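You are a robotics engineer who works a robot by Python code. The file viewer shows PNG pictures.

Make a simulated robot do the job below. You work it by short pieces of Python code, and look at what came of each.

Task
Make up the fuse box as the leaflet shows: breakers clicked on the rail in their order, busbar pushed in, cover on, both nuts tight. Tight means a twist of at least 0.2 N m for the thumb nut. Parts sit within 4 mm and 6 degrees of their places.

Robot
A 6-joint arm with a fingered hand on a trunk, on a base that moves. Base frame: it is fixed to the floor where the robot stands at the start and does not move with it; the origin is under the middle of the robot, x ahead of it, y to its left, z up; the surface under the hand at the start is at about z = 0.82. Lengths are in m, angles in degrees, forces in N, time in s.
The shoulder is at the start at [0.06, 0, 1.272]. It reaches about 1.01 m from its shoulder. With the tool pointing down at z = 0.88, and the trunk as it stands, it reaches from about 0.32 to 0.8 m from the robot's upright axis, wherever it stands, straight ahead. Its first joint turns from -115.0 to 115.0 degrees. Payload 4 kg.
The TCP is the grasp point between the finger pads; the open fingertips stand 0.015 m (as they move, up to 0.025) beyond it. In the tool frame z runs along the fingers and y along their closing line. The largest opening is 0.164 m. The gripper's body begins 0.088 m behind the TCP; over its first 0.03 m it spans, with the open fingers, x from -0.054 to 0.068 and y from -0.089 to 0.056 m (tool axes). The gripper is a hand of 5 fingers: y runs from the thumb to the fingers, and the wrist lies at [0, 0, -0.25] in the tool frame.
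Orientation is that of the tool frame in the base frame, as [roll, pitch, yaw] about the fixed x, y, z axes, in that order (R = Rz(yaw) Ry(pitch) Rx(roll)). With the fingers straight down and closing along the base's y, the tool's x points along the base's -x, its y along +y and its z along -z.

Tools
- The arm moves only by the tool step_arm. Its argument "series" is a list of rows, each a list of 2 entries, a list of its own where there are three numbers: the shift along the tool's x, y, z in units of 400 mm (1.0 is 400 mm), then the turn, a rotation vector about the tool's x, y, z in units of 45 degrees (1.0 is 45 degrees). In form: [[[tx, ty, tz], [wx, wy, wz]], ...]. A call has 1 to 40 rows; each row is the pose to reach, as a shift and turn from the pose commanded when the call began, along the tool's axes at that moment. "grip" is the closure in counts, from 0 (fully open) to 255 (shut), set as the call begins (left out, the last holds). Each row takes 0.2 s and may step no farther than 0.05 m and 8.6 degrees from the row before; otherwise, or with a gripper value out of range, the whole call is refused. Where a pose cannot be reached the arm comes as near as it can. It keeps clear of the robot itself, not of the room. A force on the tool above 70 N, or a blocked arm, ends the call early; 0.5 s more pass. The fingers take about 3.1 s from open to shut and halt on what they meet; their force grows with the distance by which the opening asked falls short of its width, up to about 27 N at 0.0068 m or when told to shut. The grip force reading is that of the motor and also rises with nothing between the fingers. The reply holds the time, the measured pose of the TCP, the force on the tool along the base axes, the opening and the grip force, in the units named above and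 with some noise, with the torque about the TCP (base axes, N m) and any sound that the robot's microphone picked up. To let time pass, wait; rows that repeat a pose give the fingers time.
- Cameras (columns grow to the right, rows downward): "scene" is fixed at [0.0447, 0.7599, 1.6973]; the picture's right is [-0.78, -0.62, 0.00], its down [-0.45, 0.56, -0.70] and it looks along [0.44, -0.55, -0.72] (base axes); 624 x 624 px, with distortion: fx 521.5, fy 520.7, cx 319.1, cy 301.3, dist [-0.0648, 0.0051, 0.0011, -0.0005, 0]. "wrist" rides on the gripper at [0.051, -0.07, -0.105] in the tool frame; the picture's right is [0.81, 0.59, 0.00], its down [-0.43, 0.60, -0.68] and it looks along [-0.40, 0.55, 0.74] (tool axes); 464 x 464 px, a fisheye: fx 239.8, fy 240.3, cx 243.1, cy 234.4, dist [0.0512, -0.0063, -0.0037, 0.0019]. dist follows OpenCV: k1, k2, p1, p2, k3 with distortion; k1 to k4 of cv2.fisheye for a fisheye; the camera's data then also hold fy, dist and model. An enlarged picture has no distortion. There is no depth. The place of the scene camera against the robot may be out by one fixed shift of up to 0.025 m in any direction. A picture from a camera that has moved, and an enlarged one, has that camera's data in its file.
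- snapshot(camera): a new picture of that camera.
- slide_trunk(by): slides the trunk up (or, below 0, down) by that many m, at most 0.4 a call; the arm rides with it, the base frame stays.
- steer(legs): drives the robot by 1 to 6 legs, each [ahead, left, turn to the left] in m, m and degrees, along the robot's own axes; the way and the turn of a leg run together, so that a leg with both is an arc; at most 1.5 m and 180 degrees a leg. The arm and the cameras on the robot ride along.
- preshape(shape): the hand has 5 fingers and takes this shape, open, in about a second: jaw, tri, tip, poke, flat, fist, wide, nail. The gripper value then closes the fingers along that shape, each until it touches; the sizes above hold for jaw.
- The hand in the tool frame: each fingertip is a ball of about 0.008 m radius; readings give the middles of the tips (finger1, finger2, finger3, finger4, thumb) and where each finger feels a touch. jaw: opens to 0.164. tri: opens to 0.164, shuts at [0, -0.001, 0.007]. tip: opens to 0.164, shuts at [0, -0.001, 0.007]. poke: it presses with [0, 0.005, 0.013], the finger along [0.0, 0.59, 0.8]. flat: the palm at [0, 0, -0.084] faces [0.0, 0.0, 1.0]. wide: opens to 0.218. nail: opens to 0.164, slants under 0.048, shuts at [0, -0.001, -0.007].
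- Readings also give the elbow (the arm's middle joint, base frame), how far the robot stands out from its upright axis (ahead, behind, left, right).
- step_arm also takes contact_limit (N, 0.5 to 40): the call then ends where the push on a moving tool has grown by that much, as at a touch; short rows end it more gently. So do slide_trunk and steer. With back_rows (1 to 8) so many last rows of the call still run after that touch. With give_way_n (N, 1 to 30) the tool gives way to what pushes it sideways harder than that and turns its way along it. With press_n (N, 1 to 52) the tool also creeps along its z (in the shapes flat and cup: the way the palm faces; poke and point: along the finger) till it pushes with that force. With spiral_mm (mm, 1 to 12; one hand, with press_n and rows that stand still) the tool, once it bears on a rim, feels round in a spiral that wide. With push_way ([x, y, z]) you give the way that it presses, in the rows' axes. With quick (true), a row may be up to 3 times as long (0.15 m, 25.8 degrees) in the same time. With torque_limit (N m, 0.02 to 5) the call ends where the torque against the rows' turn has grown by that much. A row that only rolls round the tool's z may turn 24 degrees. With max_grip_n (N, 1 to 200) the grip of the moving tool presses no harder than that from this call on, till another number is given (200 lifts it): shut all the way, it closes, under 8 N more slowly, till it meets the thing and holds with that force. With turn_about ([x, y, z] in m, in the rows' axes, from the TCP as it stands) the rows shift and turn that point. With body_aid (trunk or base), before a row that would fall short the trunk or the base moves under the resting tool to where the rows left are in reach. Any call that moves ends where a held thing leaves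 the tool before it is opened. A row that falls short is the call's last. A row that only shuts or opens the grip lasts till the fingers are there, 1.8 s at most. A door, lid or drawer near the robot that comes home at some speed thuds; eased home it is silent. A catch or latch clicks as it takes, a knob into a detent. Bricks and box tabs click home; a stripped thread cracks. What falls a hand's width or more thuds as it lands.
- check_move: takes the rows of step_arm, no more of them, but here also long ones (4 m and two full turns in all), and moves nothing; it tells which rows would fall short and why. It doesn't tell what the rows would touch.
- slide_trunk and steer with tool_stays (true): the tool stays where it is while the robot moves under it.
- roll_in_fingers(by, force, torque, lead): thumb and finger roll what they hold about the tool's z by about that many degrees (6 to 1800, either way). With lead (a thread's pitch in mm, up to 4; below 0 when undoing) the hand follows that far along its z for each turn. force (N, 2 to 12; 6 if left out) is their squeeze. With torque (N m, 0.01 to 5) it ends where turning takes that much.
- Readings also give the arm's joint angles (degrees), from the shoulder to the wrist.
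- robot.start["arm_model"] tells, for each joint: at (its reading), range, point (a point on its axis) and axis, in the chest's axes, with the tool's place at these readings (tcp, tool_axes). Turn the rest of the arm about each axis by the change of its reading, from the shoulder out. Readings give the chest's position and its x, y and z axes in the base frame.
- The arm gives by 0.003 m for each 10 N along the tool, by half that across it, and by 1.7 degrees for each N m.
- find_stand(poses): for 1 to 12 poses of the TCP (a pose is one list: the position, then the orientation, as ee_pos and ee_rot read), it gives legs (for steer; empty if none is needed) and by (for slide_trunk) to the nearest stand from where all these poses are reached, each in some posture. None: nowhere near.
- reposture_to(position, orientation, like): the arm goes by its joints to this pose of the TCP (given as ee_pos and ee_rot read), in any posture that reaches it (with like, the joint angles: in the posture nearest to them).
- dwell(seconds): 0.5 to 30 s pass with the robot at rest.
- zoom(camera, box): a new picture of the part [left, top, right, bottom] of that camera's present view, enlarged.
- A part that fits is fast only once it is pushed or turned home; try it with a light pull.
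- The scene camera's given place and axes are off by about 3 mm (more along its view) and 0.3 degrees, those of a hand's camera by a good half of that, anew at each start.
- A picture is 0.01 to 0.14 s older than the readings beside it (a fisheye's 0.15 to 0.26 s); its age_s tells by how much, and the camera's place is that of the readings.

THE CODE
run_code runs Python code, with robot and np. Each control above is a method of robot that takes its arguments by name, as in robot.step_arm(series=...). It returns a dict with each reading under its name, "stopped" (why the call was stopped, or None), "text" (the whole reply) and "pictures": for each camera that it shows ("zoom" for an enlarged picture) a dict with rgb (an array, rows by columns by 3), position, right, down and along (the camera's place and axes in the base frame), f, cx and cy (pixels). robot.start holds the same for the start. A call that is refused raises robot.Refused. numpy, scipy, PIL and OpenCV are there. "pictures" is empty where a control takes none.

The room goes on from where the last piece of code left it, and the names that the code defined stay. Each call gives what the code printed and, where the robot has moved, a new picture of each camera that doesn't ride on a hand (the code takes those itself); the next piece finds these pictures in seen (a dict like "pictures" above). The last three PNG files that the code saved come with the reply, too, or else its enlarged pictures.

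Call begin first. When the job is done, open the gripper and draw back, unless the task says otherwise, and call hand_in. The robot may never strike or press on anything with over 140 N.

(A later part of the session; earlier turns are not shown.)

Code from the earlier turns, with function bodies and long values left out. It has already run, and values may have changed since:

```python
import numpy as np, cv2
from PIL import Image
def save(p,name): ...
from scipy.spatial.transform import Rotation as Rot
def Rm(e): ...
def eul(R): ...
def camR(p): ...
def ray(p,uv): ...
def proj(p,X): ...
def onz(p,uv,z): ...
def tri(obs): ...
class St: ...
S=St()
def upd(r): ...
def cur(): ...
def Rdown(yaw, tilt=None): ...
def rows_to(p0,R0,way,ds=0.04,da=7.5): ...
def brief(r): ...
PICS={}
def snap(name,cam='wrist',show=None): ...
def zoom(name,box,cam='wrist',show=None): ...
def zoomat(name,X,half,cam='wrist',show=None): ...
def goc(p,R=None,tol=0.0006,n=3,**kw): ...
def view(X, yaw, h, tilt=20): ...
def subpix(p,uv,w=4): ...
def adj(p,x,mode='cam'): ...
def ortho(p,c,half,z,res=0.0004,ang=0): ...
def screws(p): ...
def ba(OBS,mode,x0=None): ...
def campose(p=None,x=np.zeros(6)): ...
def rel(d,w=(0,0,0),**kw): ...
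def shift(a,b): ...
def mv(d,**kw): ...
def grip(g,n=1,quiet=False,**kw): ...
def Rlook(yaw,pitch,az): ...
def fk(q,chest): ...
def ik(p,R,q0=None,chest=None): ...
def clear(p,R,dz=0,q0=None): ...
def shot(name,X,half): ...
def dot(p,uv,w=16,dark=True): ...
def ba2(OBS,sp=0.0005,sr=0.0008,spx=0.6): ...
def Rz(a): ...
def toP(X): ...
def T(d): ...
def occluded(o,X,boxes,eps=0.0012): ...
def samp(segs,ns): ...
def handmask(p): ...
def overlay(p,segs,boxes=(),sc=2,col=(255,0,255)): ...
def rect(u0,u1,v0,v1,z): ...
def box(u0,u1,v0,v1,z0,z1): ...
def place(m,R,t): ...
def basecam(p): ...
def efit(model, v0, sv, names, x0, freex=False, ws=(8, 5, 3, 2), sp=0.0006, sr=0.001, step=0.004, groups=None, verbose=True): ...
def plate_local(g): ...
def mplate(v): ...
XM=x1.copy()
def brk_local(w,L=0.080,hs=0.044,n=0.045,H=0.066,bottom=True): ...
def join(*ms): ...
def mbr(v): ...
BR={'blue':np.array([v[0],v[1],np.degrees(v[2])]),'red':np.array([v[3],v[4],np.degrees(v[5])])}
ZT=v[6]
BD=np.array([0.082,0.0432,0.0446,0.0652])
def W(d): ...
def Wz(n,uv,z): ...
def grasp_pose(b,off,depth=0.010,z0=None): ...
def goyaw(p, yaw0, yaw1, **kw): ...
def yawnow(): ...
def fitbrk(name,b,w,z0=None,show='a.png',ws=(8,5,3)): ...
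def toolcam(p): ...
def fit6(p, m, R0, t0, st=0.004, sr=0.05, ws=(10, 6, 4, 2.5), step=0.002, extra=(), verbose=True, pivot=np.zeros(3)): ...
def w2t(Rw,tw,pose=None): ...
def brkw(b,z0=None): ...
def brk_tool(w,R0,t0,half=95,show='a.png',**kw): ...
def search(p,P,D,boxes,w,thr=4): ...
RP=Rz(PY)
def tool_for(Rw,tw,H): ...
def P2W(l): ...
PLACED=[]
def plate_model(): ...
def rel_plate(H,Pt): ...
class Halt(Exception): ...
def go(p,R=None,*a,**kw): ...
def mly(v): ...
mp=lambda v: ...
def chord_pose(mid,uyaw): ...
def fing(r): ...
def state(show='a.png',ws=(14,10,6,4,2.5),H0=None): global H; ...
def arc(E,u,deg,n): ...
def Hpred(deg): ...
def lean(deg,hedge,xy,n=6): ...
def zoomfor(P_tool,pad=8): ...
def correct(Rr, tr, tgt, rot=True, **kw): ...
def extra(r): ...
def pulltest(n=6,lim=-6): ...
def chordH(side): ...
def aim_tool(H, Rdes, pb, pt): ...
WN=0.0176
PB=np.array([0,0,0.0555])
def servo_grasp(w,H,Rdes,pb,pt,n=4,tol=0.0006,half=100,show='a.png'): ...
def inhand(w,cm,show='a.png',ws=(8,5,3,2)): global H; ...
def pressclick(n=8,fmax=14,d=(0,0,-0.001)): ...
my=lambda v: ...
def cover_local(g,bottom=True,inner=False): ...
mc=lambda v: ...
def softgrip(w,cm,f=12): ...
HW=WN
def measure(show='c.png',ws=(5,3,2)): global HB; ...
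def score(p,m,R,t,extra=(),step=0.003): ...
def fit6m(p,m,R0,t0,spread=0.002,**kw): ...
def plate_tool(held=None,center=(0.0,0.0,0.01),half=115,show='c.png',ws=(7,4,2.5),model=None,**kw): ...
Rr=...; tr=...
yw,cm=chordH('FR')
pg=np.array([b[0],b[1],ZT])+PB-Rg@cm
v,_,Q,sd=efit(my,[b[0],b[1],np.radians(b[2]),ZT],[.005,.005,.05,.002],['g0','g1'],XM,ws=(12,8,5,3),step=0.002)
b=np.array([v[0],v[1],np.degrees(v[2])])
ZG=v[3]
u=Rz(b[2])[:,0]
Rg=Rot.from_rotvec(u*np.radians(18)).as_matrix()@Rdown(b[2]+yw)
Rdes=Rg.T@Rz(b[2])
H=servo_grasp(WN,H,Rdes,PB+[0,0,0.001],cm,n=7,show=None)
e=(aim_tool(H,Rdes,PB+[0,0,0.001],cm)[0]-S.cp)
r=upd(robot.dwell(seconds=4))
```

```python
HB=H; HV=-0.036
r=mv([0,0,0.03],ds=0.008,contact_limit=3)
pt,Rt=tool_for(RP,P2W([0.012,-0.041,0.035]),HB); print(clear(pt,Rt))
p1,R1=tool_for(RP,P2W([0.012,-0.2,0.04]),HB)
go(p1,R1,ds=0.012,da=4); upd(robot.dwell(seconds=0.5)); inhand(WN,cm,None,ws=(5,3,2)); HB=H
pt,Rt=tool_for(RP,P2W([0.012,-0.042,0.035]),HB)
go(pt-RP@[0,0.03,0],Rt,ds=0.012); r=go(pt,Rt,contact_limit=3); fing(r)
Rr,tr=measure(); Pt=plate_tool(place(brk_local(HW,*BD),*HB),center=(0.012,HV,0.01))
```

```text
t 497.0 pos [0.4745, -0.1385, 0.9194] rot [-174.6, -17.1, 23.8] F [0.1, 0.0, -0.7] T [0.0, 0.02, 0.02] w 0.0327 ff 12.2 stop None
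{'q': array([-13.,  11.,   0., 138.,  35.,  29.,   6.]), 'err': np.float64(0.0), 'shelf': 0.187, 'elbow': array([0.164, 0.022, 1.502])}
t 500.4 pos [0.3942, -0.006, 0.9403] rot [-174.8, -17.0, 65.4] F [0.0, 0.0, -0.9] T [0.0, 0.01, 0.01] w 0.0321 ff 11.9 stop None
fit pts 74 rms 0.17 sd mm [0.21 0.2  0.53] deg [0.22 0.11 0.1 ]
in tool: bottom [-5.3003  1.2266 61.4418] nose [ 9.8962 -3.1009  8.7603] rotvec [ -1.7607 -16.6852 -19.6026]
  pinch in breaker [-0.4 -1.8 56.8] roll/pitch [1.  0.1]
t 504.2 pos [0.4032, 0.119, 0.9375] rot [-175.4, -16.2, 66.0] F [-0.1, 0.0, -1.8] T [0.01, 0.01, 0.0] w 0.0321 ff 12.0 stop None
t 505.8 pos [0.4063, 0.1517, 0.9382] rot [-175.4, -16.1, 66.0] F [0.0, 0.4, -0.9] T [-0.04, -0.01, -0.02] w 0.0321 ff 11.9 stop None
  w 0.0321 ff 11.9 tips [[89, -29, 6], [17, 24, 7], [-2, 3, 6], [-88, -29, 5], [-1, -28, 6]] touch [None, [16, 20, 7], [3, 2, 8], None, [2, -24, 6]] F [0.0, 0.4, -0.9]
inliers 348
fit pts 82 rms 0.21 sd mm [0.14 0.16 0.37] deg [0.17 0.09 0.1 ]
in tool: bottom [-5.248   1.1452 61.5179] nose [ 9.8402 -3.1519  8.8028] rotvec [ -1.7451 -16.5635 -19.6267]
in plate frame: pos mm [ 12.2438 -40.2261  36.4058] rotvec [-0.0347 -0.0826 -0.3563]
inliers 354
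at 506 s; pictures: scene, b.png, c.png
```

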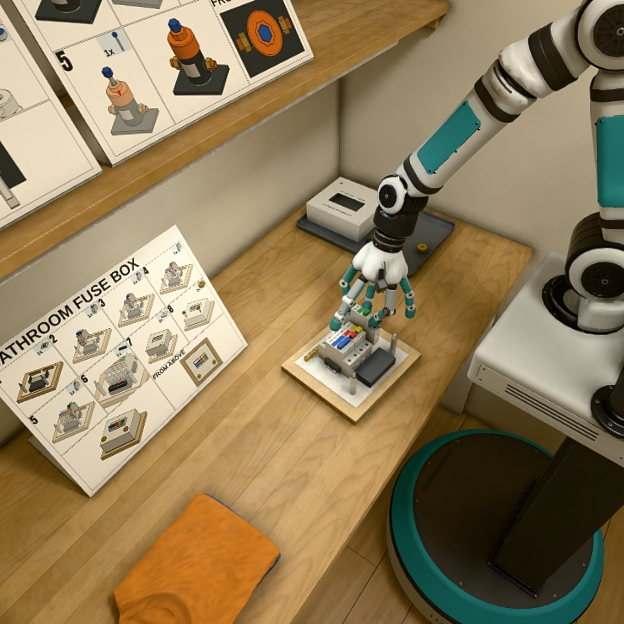

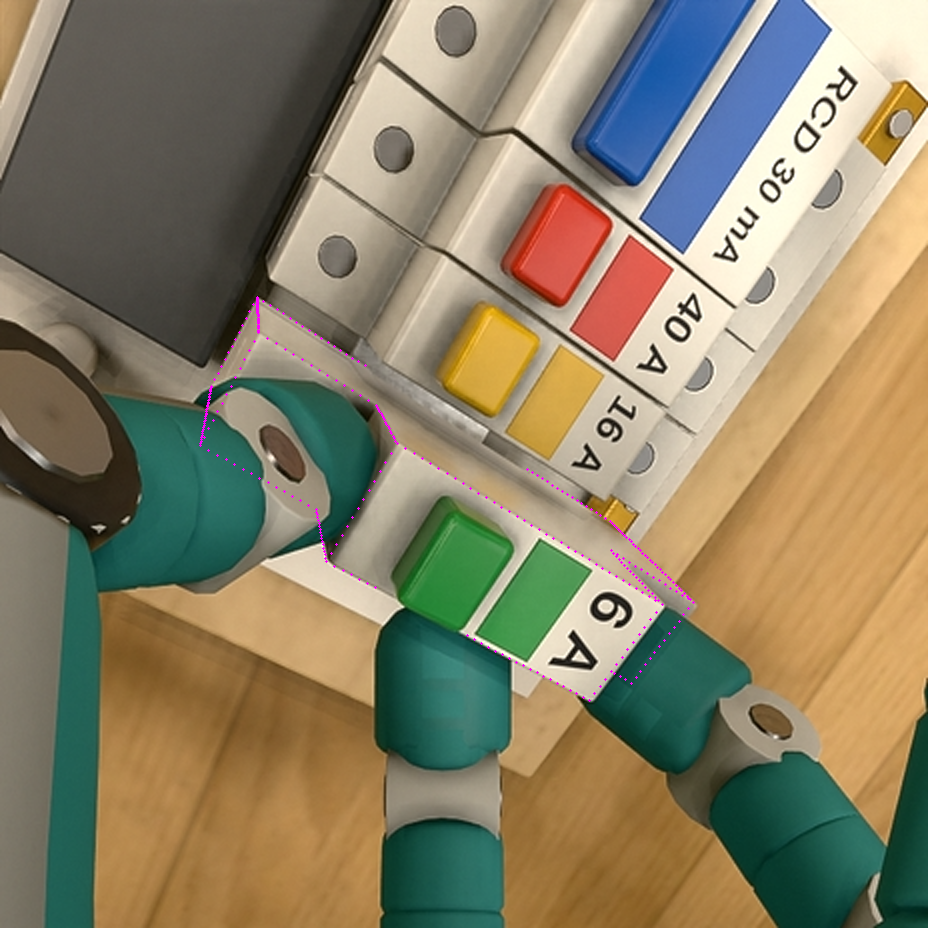

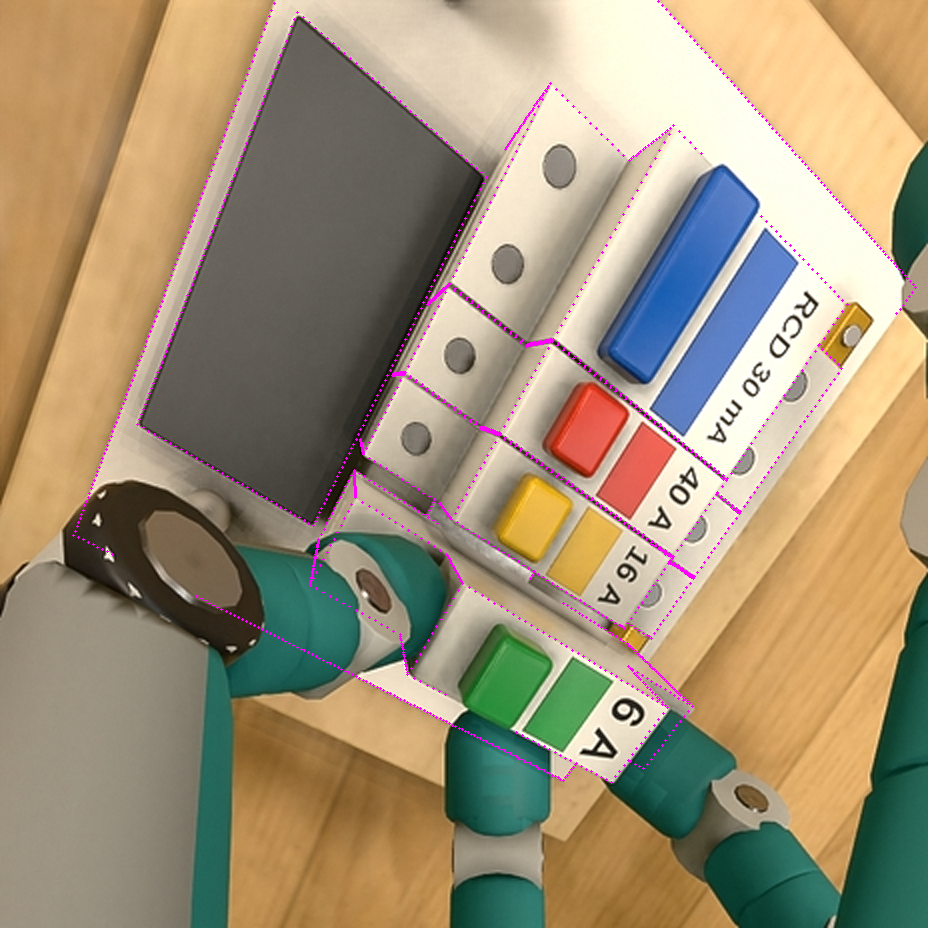

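```python
r=correct(Rr,tr,[0.012,-0.0368,0.027],rot=True,contact_limit=3); Rr,tr=measure(None)
for i in range(3):
    r=correct(Rr,tr,[0.012,-0.0358,0.025],rot=False,contact_limit=3); Rr,tr=measure(None)
    if abs(tr[0]-0.012)<0.0008 and abs(tr[1]+0.0359)<0.0005: break
r=correct(Rr,tr,[0.012,-0.0358,0.011],rot=False,contact_limit=3,ds=0.002); Rr,tr=measure(); fing(S.last)
```

```text
t 507.4 pos [0.4075, 0.1545, 0.929] rot [-175.3, -15.9, 66.0] F [0.2, -0.4, -1.1] T [0.01, 0.0, 0.01] w 0.0321 ff 12.2 stop None
inliers 347
fit pts 57 rms 0.21 sd mm [0.15 0.14 0.37] deg [0.18 0.17 0.12]
in tool: bottom [-5.3247  1.1797 61.5452] nose [ 9.814  -3.1392  8.8463] rotvec [ -1.7531 -16.6229 -19.6657]
in plate frame: pos mm [ 12.4951 -37.7174  25.9819] rotvec [ 0.035  -0.0041  0.1429]
t 508.4 pos [0.4077, 0.1554, 0.9264] rot [-175.2, -15.9, 66.0] F [-0.3, -1.0, -1.0] T [-0.03, 0.04, 0.04] w 0.0321 ff 12.1 stop None
inliers 318
fit pts 50 rms 0.28 sd mm [0.17 0.16 0.39] deg [0.2  0.22 0.16]
in tool: bottom [-5.6695  1.2244 61.5264] nose [ 9.7867 -3.0811  8.9187] rotvec [ -1.6753 -16.9631 -19.7054]
in plate frame: pos mm [ 12.466  -35.9515  24.6845] rotvec [-0.4586  0.1723  0.2445]
t 510.4 pos [0.4069, 0.1562, 0.9222] rot [-175.2, -15.9, 65.9] F [0.1, -1.2, 0.4] T [-0.02, 0.04, 0.01] w 0.0323 ff 11.6 stop stopped in row 5: the force on the tool changed by as much as was asked; the commanded pose now lies on the row's line, as far along as the tool got
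inliers 321
fit pts 41 rms 0.45 sd mm [0.2  0.19 0.43] deg [0.25 0.29 0.22]
in tool: bottom [-5.1707  1.0404 61.7096] nose [10.2483 -2.8778  9.0607] rotvec [ -1.2651 -16.8506 -19.7852]
in plate frame: pos mm [ 11.2965 -36.3441  20.4661] rotvec [-0.1981  0.5139  0.3259]
  w 0.0323 ff 12.1 tips [[89, -29, 6], [18, 24, 7], [-2, 4, 5], [-88, -29, 5], [0, -27, 5]] touch [None, [15, 19, 7], [4, 3, 8], None, [2, -22, 6]] F [0.16, -0.26, 0.46]
at 511 s; pictures: scene, b.png
```

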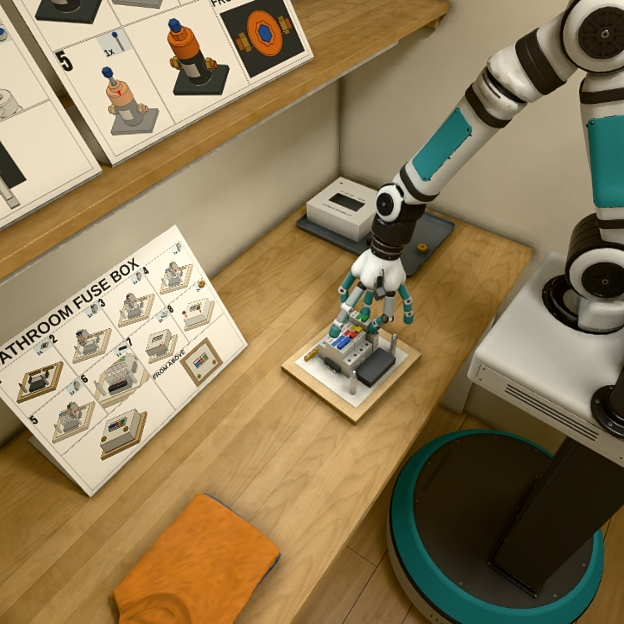

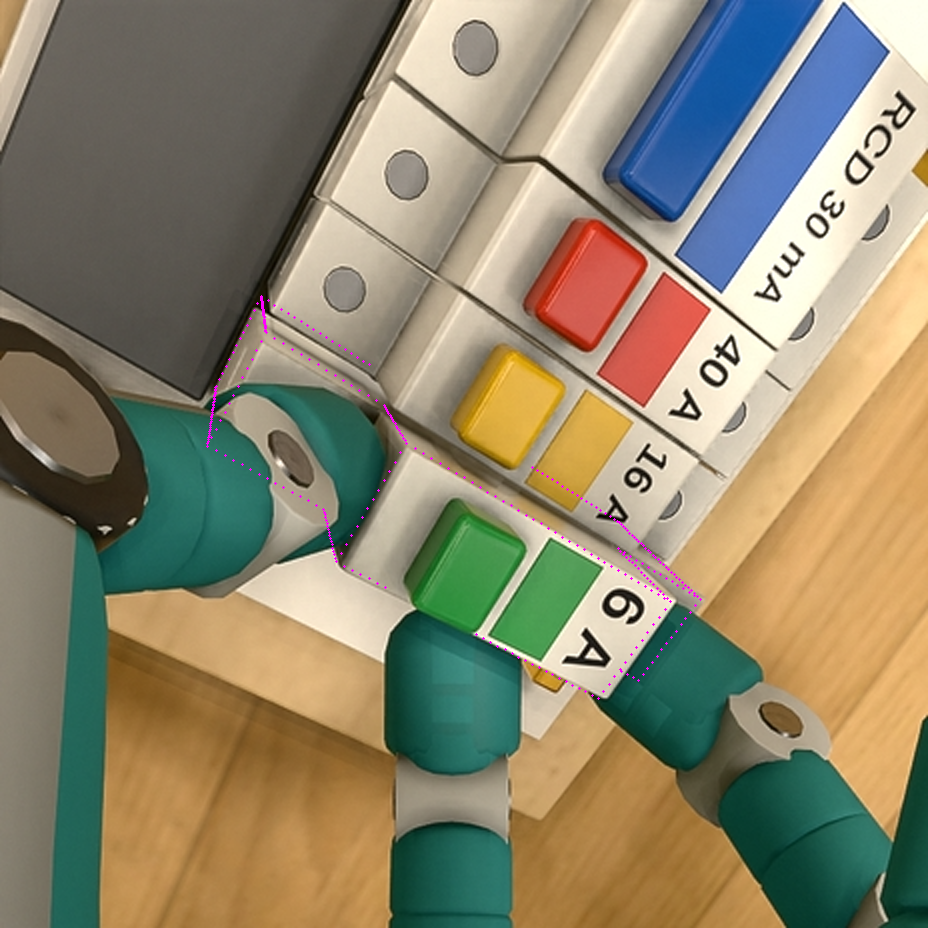

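```python
mv([0,0,0.002],quiet=True)
r=mv(RP@[0.0012,0.0009,0],hold=2); Rr,tr=measure(None)
for i in range(7):
    r=mv([0,0,-0.0012],hold=2,quiet=True); print(i,r['ee_pos'],r['mean force'],r['ft_torque'])
    if r['mean force'][2]>2: break
Rr,tr=measure()
```

```text
t 512.1 pos [0.4073, 0.1571, 0.9252] rot [-175.3, -15.9, 65.9] F [-0.4, -1.5, 0.6] T [-0.04, 0.01, -0.03] w 0.0329 ff 12.1 stop None
inliers 336
fit pts 51 rms 0.31 sd mm [0.18 0.16 0.39] deg [0.23 0.28 0.18]
in tool: bottom [-5.4104  0.849  61.5277] nose [ 9.9676 -2.7734  8.8456] rotvec [ -0.9991 -16.7456 -19.5406]
in plate frame: pos mm [ 12.3893 -35.4586  21.9214] rotvec [-0.0461  0.7832  0.0952]
0 [0.407, 0.1554, 0.9216] [0.13, -2.15, -0.15] [0.0, 0.03, -0.04]
1 [0.4087, 0.1557, 0.9208] [0.44, -0.43, -1.22] [-0.04, 0.03, 0.01]
2 [0.4088, 0.1557, 0.9207] [-0.02, -1.73, -0.67] [-0.02, 0.01, -0.03]
3 [0.4097, 0.1559, 0.9209] [0.13, -1.9, -0.41] [-0.04, 0.0, -0.02]
4 [0.4088, 0.1569, 0.9184] [0.39, -3.41, 0.99] [-0.01, -0.05, 0.0]
5 [0.4083, 0.1566, 0.918] [-0.97, -4.01, 0.54] [-0.06, 0.0, 0.06]
6 [0.4073, 0.1566, 0.9178] [0.19, -3.91, -0.06] [-0.05, 0.0, -0.03]
inliers 277
fit pts 53 rms 0.26 sd mm [0.16 0.15 0.37] deg [0.19 0.23 0.14]
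in tool: bottom [-5.7387  1.3034 61.1861] nose [ 9.6003 -2.311   8.4922] rotvec [ -0.973  -16.705  -19.7103]
in plate frame: pos mm [ 12.9638 -35.804   14.9589] rotvec [-0.0672  0.8115  0.2747]
at 518 s; pictures: scene, b.png
```

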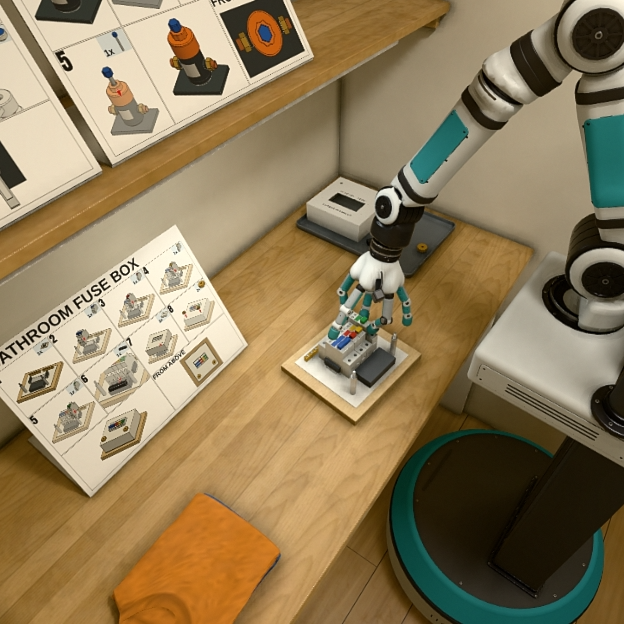

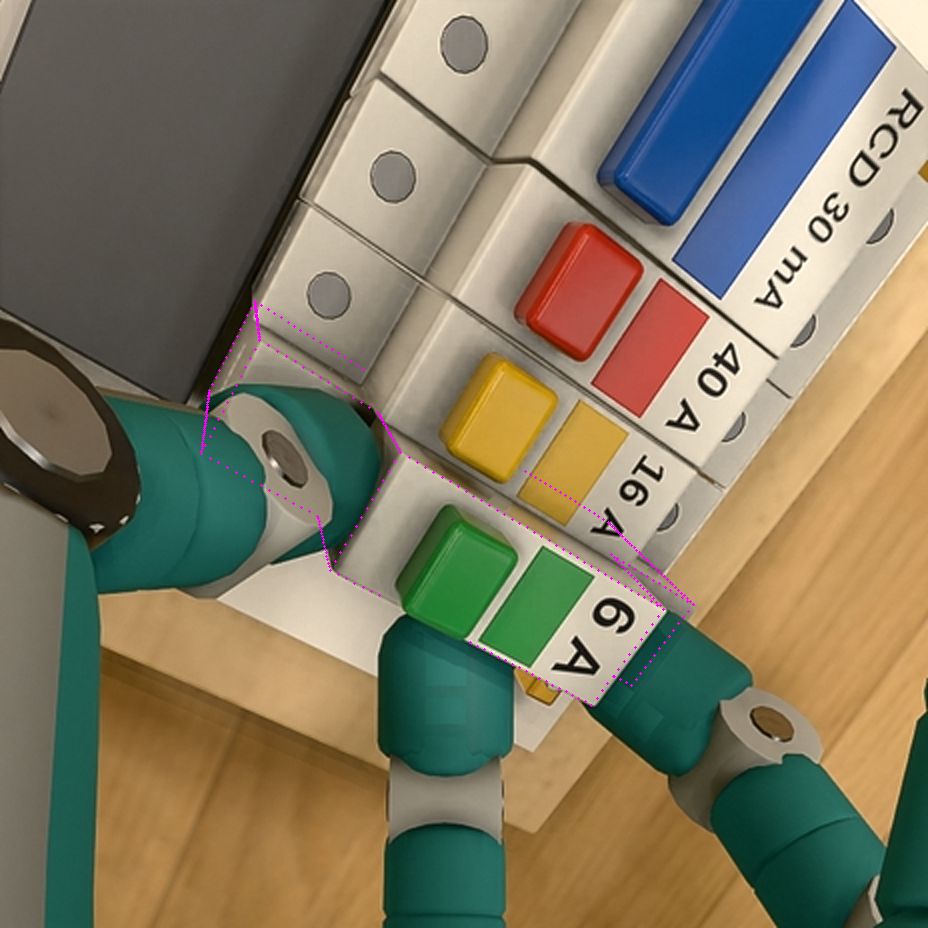

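```python
r=mv(RP@[-0.0008,-0.0008,-0.005],hold=2,ds=0.0015); Rr,tr=measure(None)
r=mv(RP@[np.clip(0.012-tr[0],-0.001,0.001),0,-0.001],hold=2,quiet=True)
for i in range(12):
    r=mv([0,0,-0.0012],hold=2,quiet=True); print(i,r['ee_pos'],r['mean force'],extra(r))
    if r['mean force'][2]>7 or extra(r): break
Rr,tr=measure(); fing(S.last)
```

```text
t 519.5 pos [0.4082, 0.1557, 0.9117] rot [-175.3, -15.9, 65.9] F [-0.4, -1.0, -1.1] T [0.0, -0.02, -0.08] w 0.0336 ff 11.8 stop None
inliers 294
fit pts 42 rms 0.22 sd mm [0.18 0.22 0.38] deg [0.31 0.27 0.21]
in tool: bottom [-5.371   1.176  61.1179] nose [ 9.9362 -2.3963  8.4119] rotvec [ -0.9436 -16.6619 -19.6505]
in plate frame: pos mm [ 11.8983 -35.8265  10.3029] rotvec [-0.0166  0.8216  0.2453]
0 [0.4071, 0.1558, 0.9107] [-0.34, -1.62, -0.27] []
1 [0.4079, 0.1559, 0.9088] [-0.2, -1.83, -0.14] []
2 [0.4084, 0.1563, 0.9071] [-0.4, -0.62, -0.02] []
3 [0.4083, 0.1565, 0.9069] [-0.49, -3.25, 0.42] []
4 [0.4077, 0.1567, 0.904] [-0.22, -1.85, -0.21] []
5 [0.4077, 0.1567, 0.9041] [0.15, -2.39, -0.42] []
6 [0.4079, 0.1562, 0.9047] [-0.48, -1.32, -0.07] []
7 [0.4079, 0.1562, 0.9044] [-0.45, -1.7, 1.99] []
8 [0.4082, 0.1553, 0.9033] [-0.62, -2.11, 5.15] ['heard: snap']
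inliers 269
fit pts 23 rms 0.2 sd mm [0.21 0.19 0.4 ] deg [0.3  0.28 0.23]
in tool: bottom [-5.3629  0.7932 61.1375] nose [ 9.977  -2.7832  8.4413] rotvec [ -0.953  -16.6966 -19.5742]
in plate frame: pos mm [ 11.5051 -36.3677   0.9414] rotvec [0.2611 0.9002 0.1363]
  w 0.0322 ff 11.5 tips [[89, -29, 6], [18, 23, 7], [-2, 4, 5], [-88, -29, 5], [0, -29, 6]] touch [None, [16, 20, 6], [3, 2, 8], None, [2, -25, 6]] F [-0.83, -2.41, 5.32]
at 528 s; pictures: scene, b.png
```

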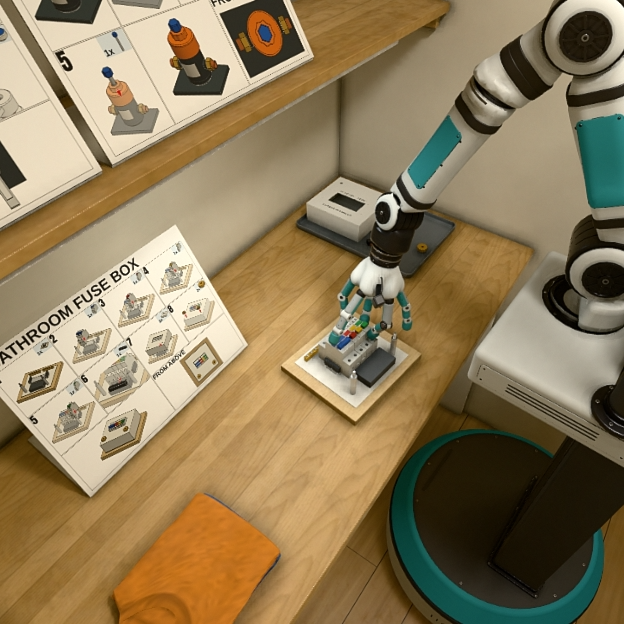

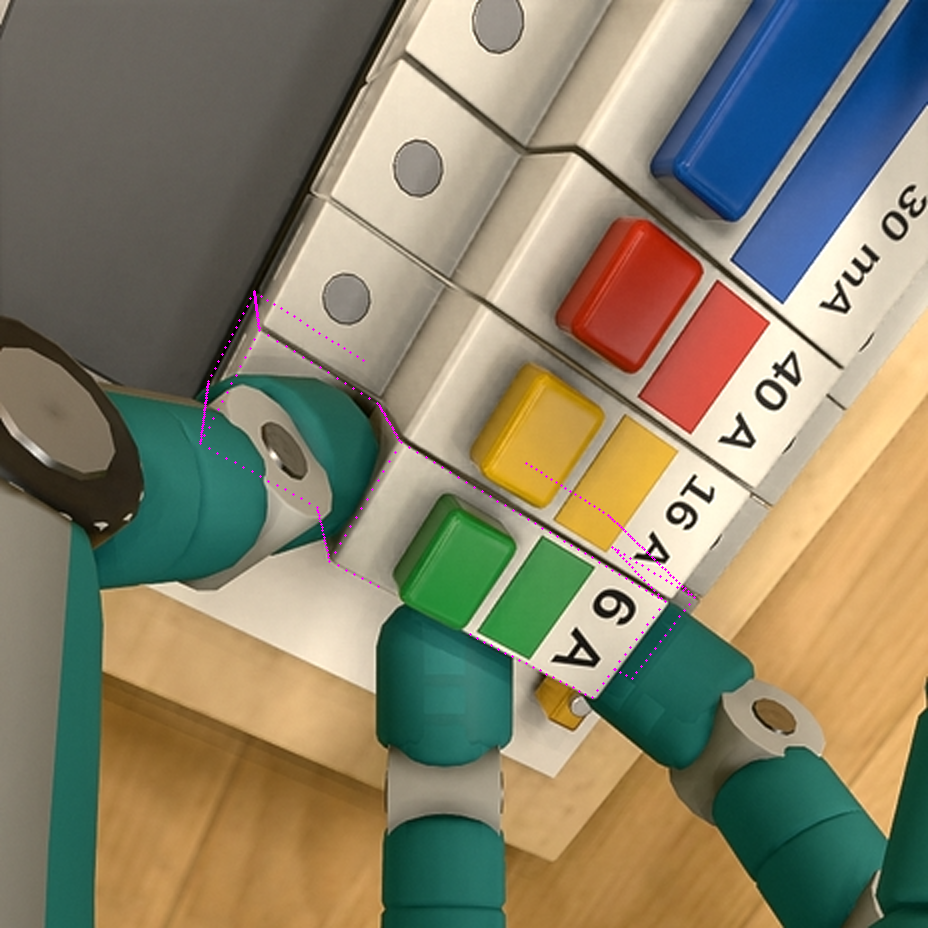

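```python
up=pulltest(7,-4.5); mv([0,0,-0.001],quiet=True)
r=grip(160,2,max_grip_n=200); print(extra(r))
mv([0,0,0.08],ds=0.02)
PLACED.append((WN,np.eye(3),np.array([0.012,-0.036,0.0027])))
go([0.34,0.21,0.98],Rdown(-58),grip=60); go([0.32,0.21,0.955],Rdown(-58)); upd(robot.dwell(seconds=0.5))
Pt=plate_tool(center=(-0.02,0,0.03),half=85,show='a.png')
c=proj(toolcam(PICS['w1']),Pt[1]+Pt[0]@[-0.029,-0.009,0.028])[0]; p=toolcam(zoom('sl',[c[0]-55,c[1]-55,c[0]+55,c[1]+55])); PTS=Pt
def rectify(p,o,ex,ey,W,Hh,res=0.0001):
    gx=np.arange(0,W,res); gy=np.arange(0,Hh,res); U,V=np.meshgrid(gx,gy)
    X=o+U.ravel()[:,None]*ex+V.ravel()[:,None]*ey; uv=proj(p,X).astype(np.float32).reshape(len(gy),len(gx),2)
    return cv2.remap(np.asarray(p['rgb']).astype(np.uint8),uv[...,0],uv[...,1],cv2.INTER_CUBIC)
im=rectify(p,Pt[1]+Pt[0]@[-0.029,0.05,0.05],-Pt[0][:,1],-Pt[0][:,2],0.1,0.04)
Image.fromarray(im).save('b.png')
```

```text
pull 0 [-1.37, -0.12, 4.88] None []
pull 1 [-0.95, -1.72, 3.2] None []
pull 2 [-1.01, -1.94, -0.13] None []
pull 3 [-1.5, -3.22, -2.41] None []
pull 4 [-0.68, -2.1, -5.67] None []
t 534.8 pos [0.4077, 0.1575, 0.9036] rot [-175.2, -15.9, 66.0] F [0.0, -1.1, 1.5] T [-0.01, 0.01, 0.03] w 0.0616 ff 0.0 stop None
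[]
t 536.0 pos [0.4097, 0.1557, 0.9839] rot [-175.4, -15.8, 66.1] F [0.2, 0.4, -0.6] T [0.0, -0.01, 0.0] w 0.0609 ff 0.0 stop None
t 538.0 pos [0.3398, 0.2112, 0.9807] rot [179.9, 0.1, 122.0] F [-0.8, -0.3, 0.9] T [-0.01, 0.0, 0.01] w 0.1213 ff 0.0 stop None
t 538.6 pos [0.3201, 0.2096, 0.9577] rot [180.0, 0.1, 122.0] F [-0.4, -0.1, 0.5] T [0.01, -0.03, -0.02] w 0.1213 ff 0.0 stop None
inliers 456
at 539 s; pictures: scene, a.png, b.png
```

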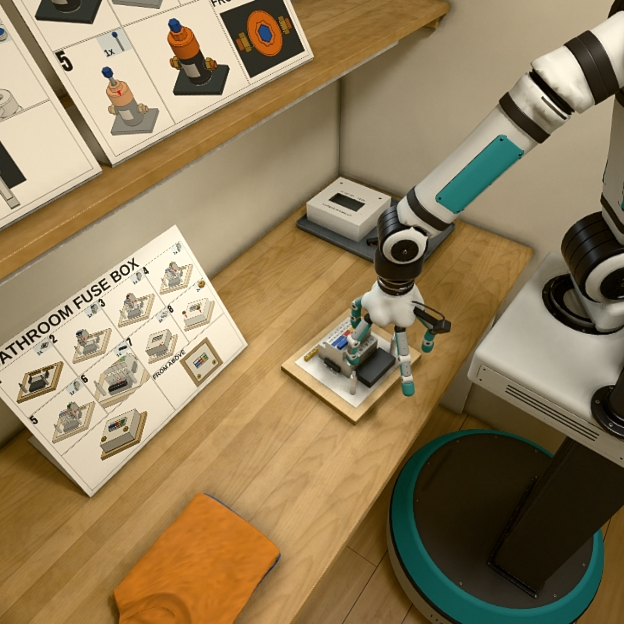

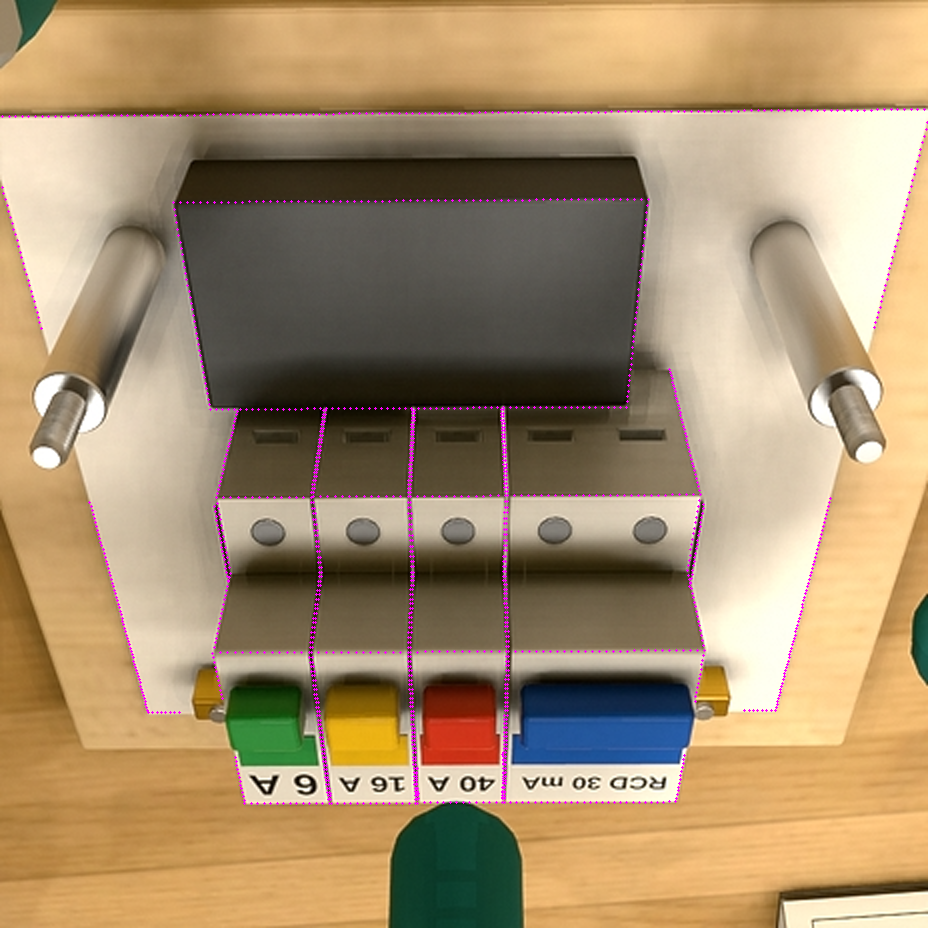

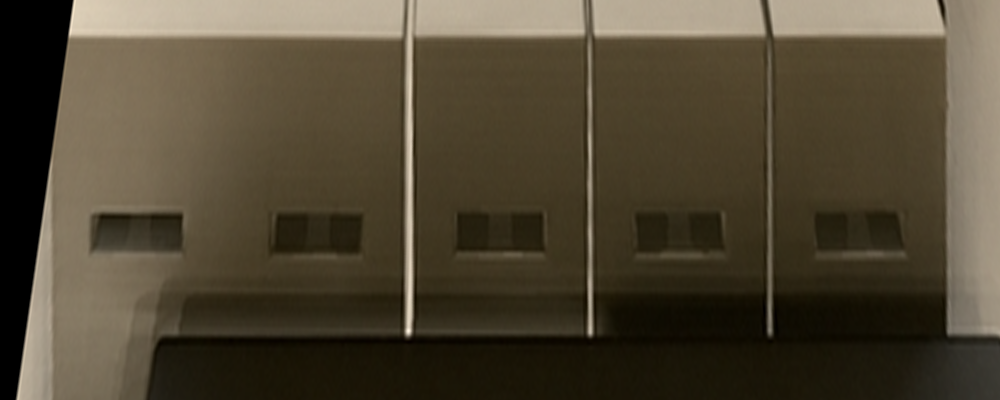

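```python
go([0.42,0.1,0.98],Rdown(-80),quiet=True)
BX=np.array([0.578,-0.162,0.835])
for i,(p,yw) in enumerate([((0.54,-0.13,0.92),-100),((0.56,-0.17,0.925),-40),((0.55,-0.15,0.93),-165)]):
    c=clear(p,Rdown(yw)); assert c['shelf']>0.02
    go([p[0],p[1],0.95],Rdown(yw),ds=0.03,quiet=True); go(p,Rdown(yw)); upd(robot.dwell(seconds=0.5))
    shot('bb%d'%i,BX,52); shot('bw%d'%i,[0.55,-0.2,0.835],120); mv([0,0,0.025],quiet=True)
for i,f in enumerate('abc'): Image.fromarray(cv2.resize(PICS['bb%d'%i]['rgb'],None,fx=2,fy=2,interpolation=cv2.INTER_CUBIC)).save(f+'.png')
```

```text
t 543.8 pos [0.5403, -0.1308, 0.9222] rot [-179.9, 0.0, 79.9] F [-0.7, 0.6, 0.1] T [0.0, -0.01, 0.02] w 0.1213 ff 0.1 stop None
t 547.8 pos [0.5601, -0.17, 0.9252] rot [179.9, -0.3, 139.8] F [-0.1, -0.4, -0.2] T [0.02, 0.0, 0.02] w 0.1213 ff 0.0 stop None
t 553.4 pos [0.5513, -0.1503, 0.9306] rot [179.9, 0.0, 15.0] F [1.0, -0.7, 0.1] T [0.0, -0.02, 0.02] w 0.1213 ff 0.0 stop None
at 554 s; pictures: scene, a.png, b.png, c.png
```

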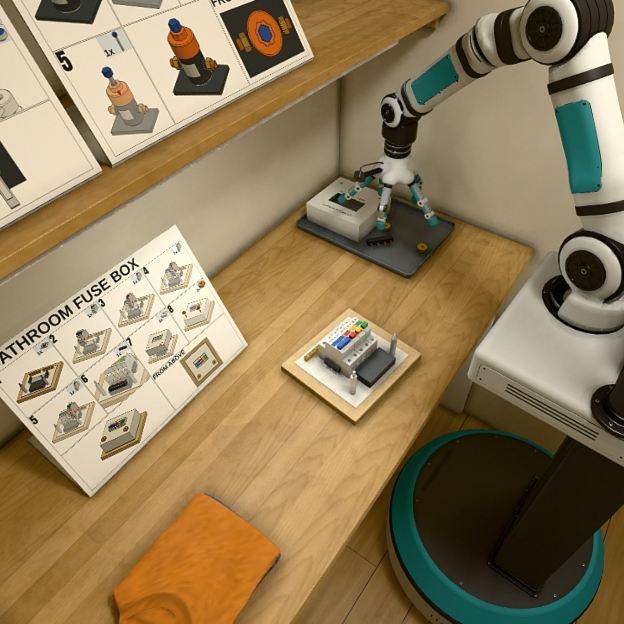

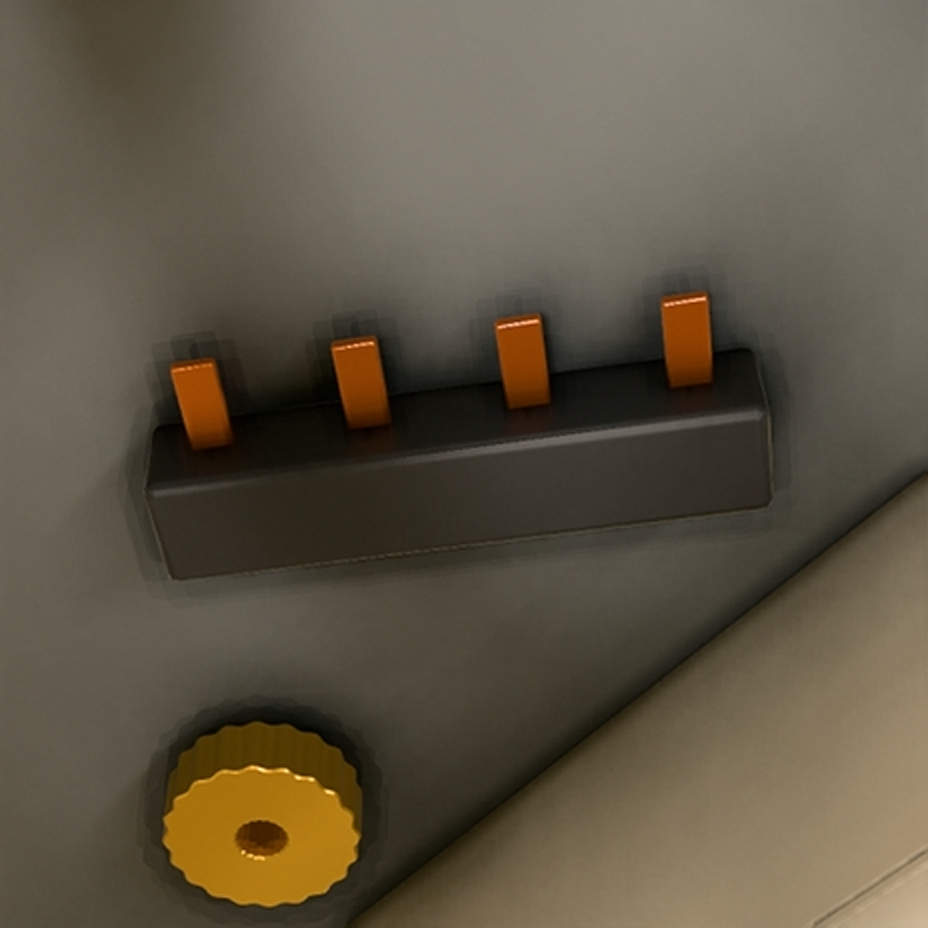

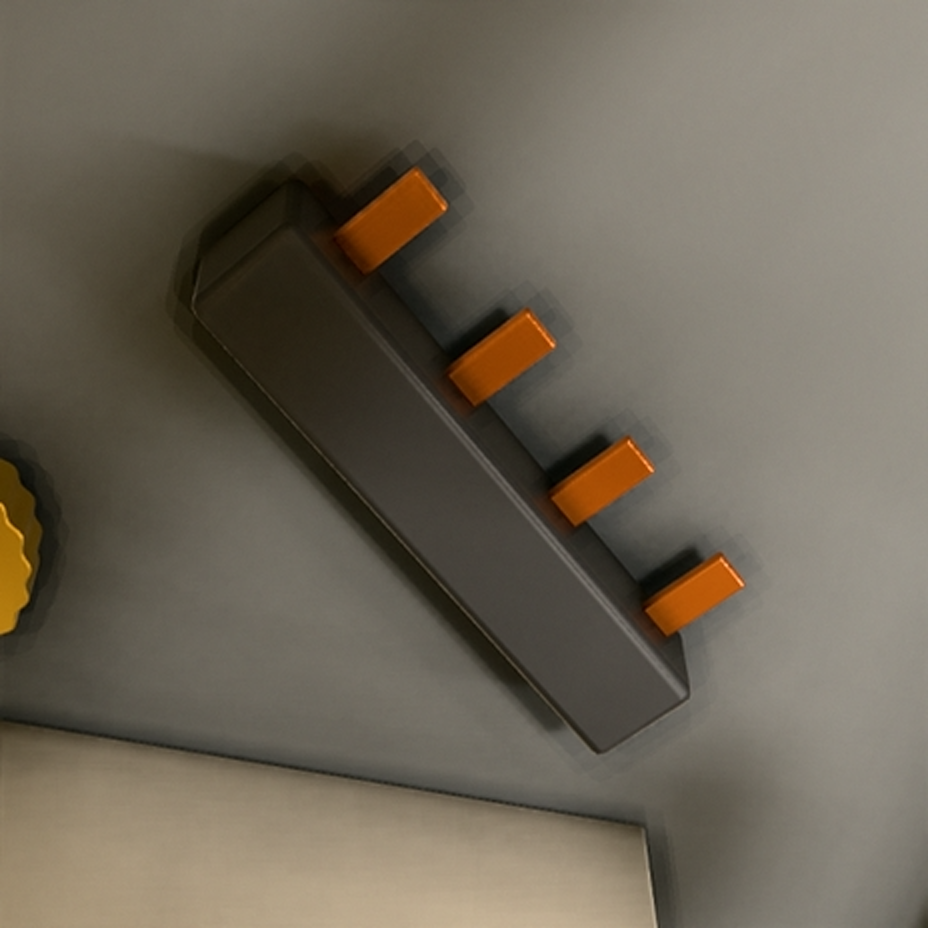

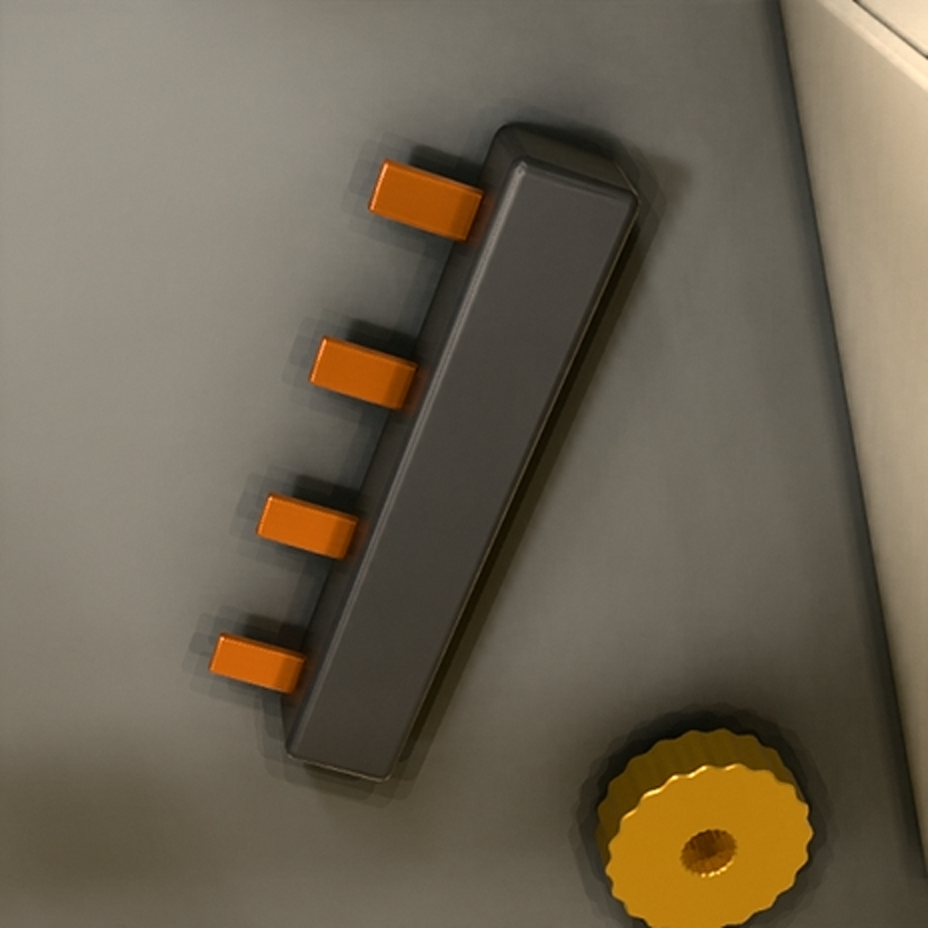

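```python
def W2(d): return W({n:(np.array(uv)+0.5)/2-0.5 for n,uv in d.items()})
A_=W2({'bb0':(173,580),'bb1':(193,308),'bb2':(388,779)}); B_=W2({'bb0':(771,503),'bb1':(600,753),'bb2':(638,200)})
C_=W2({'bb0':(150,492),'bb1':(290,228),'bb2':(291,755)}); D_=W2({'bb0':(172,368),'bb1':(418,171),'bb2':(211,670)})
print(A_,B_,C_,D_); print('nut',W2({'bb0':(262,838),'bb2':(709,853)}))
def bus_local(g):
    d,L,h,pl,pw,pz=g   # depth, half length, height, pin length, pin half width, pin top
    segs=rect(-d/2,d/2,-L,L,h)+[(np.array([d/2,-L,0]),np.array([d/2,L,0]))]
    boxes=[box(-d/2,d/2,-L,L,0,h)]
    for c in (-0.027,-0.009,0.009,0.027):
        segs+=rect(d/2,d/2+pl,c-pw,c+pw,pz)[:3]; boxes.append(box(d/2,d/2+pl,c-pw,c+pw,pz-0.0015,pz))
    return segs,boxes
vv=A_[0]-B_[0]; ang=np.degrees(np.arctan2(vv[1],vv[0]))-90; uu=Rz(ang)[:,0]; c=(A_[0]+B_[0])/2+uu*0.006; print(ang,c,np.linalg.norm(vv))
mb=lambda v: place(bus_local(v[4:]),Rz(np.degrees(v[2])),[v[0],v[1],v[3]])
v,_,Q,sd=efit(mb,[c[0],c[1],np.radians(ang),0.8265,0.012,0.034,0.014,0.011,0.0025,0.008],[.003,.003,.05,.001]+[.002]*6,['bb0','bb1','bb2'],XM,ws=(12,8,5,3),step=0.0015)
print(v,np.degrees(v[2]),sd[:10]*1000)
Image.fromarray(overlay(Q['bb0'],*mb(v))).save('a.png');Image.fromarray(overlay(Q['bb2'],*mb(v))).save('b.png')
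```

```text
(array([ 0.5633, -0.1939,  0.8385]), [1.03, 0.37, 0.72]) (array([ 0.6052, -0.1387,  0.8387]), [0.96, 0.37, 0.65]) (array([ 0.5532, -0.1859,  0.8389]), [0.77, 0.29, 0.56]) (array([ 0.5469, -0.1747,  0.833 ]), [0.98, 0.37, 0.68])
nut (array([ 0.5993, -0.221 ,  0.8363]), [0.59, 0.59])
-217.27563772197152 [ 0.5795 -0.1627  0.8386] 0.06926832291856676
pts 498 rms 0.42
[ 0.5789 -0.1623 -3.7954  0.8267  0.0133  0.0345  0.0135  0.0113  0.0026  0.0073] -217.46190421433633 [0.3734 0.3718 1.1252 0.4371 0.0386 0.0771 0.174  0.084  0.0225 0.2481]
at 554 s; pictures: a.png, b.png
```

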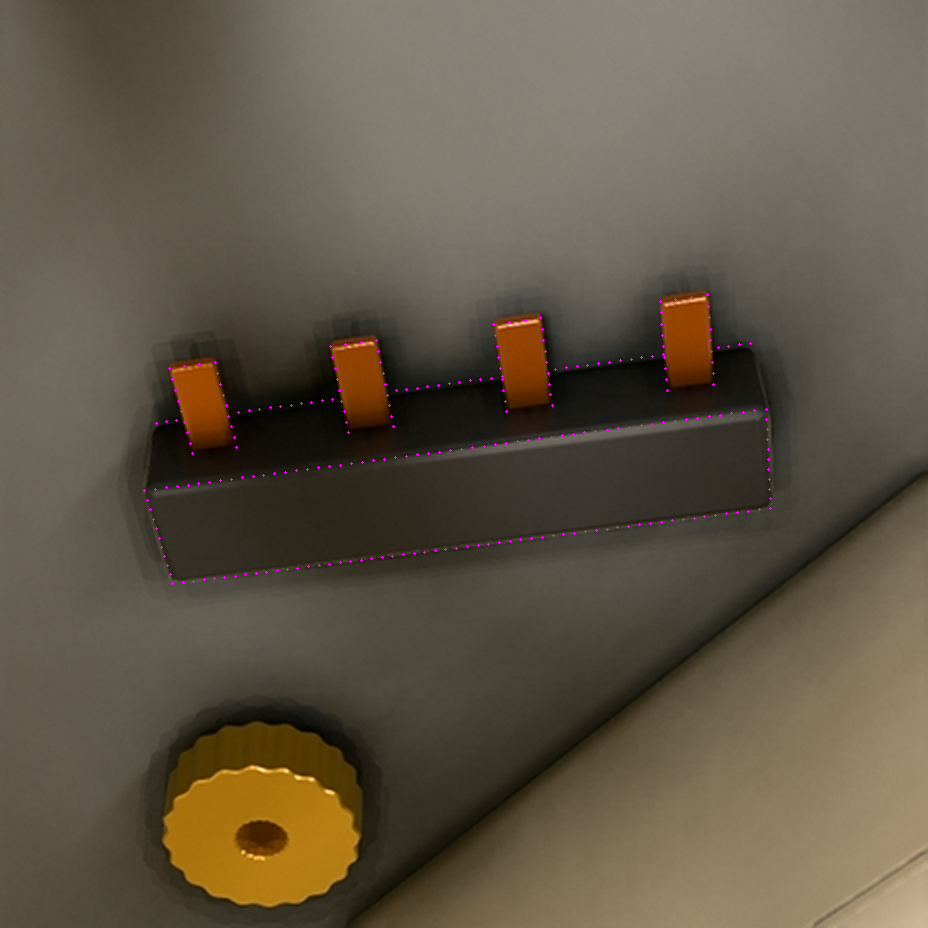

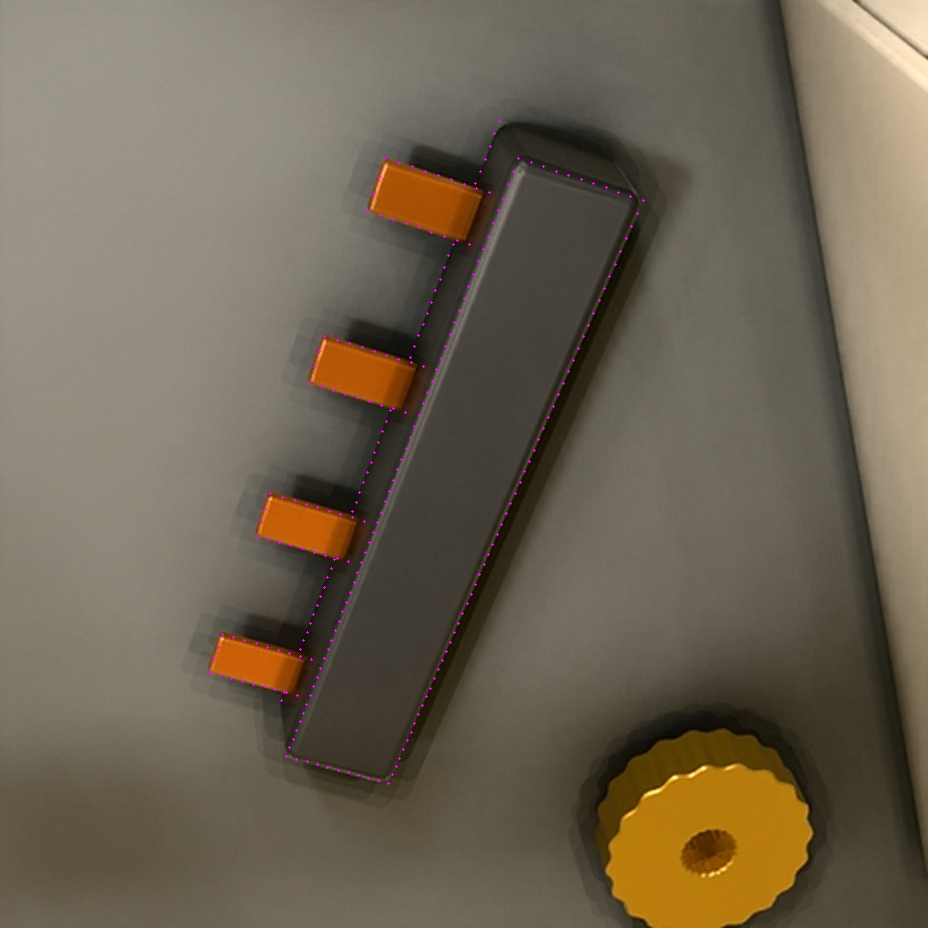

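```python
BUS=v[:4].copy(); BG=v[4:].copy()
go([0.53,-0.14,0.96],Rdown(-127.5),quiet=True)
upd(robot.preshape(shape='tri'))
ims=[]
for g in [205,232]:
    r=grip(g,3,True); r=upd(robot.dwell(seconds=1)); fing(r); p=toolcam(zoom('f%d'%g,[60,80,280,300])); ims.append(p['rgb'])
Image.fromarray(cv2.resize(np.hstack(ims),None,fx=1.5,fy=1.5)).save('a.png')
Image.fromarray(np.hstack([PICS['bw0']['rgb'],PICS['bw1']['rgb'],PICS['bw2']['rgb']])).save('b.png')
```

```text
w 0.0318 ff 0.0 tips [[108, -35, -8], [14, 20, 7], [-13, 19, 6], [-111, -36, -10], [1, -24, 7]] touch [] F [-0.23, -0.01, 0.04]
  w 0.0151 ff 0.0 tips [[113, -37, -11], [9, 13, 6], [-9, 12, 6], [-111, -36, -9], [0, -15, 7]] touch [] F [0.19, 0.37, 0.08]
at 564 s; pictures: scene, a.png, b.png
```

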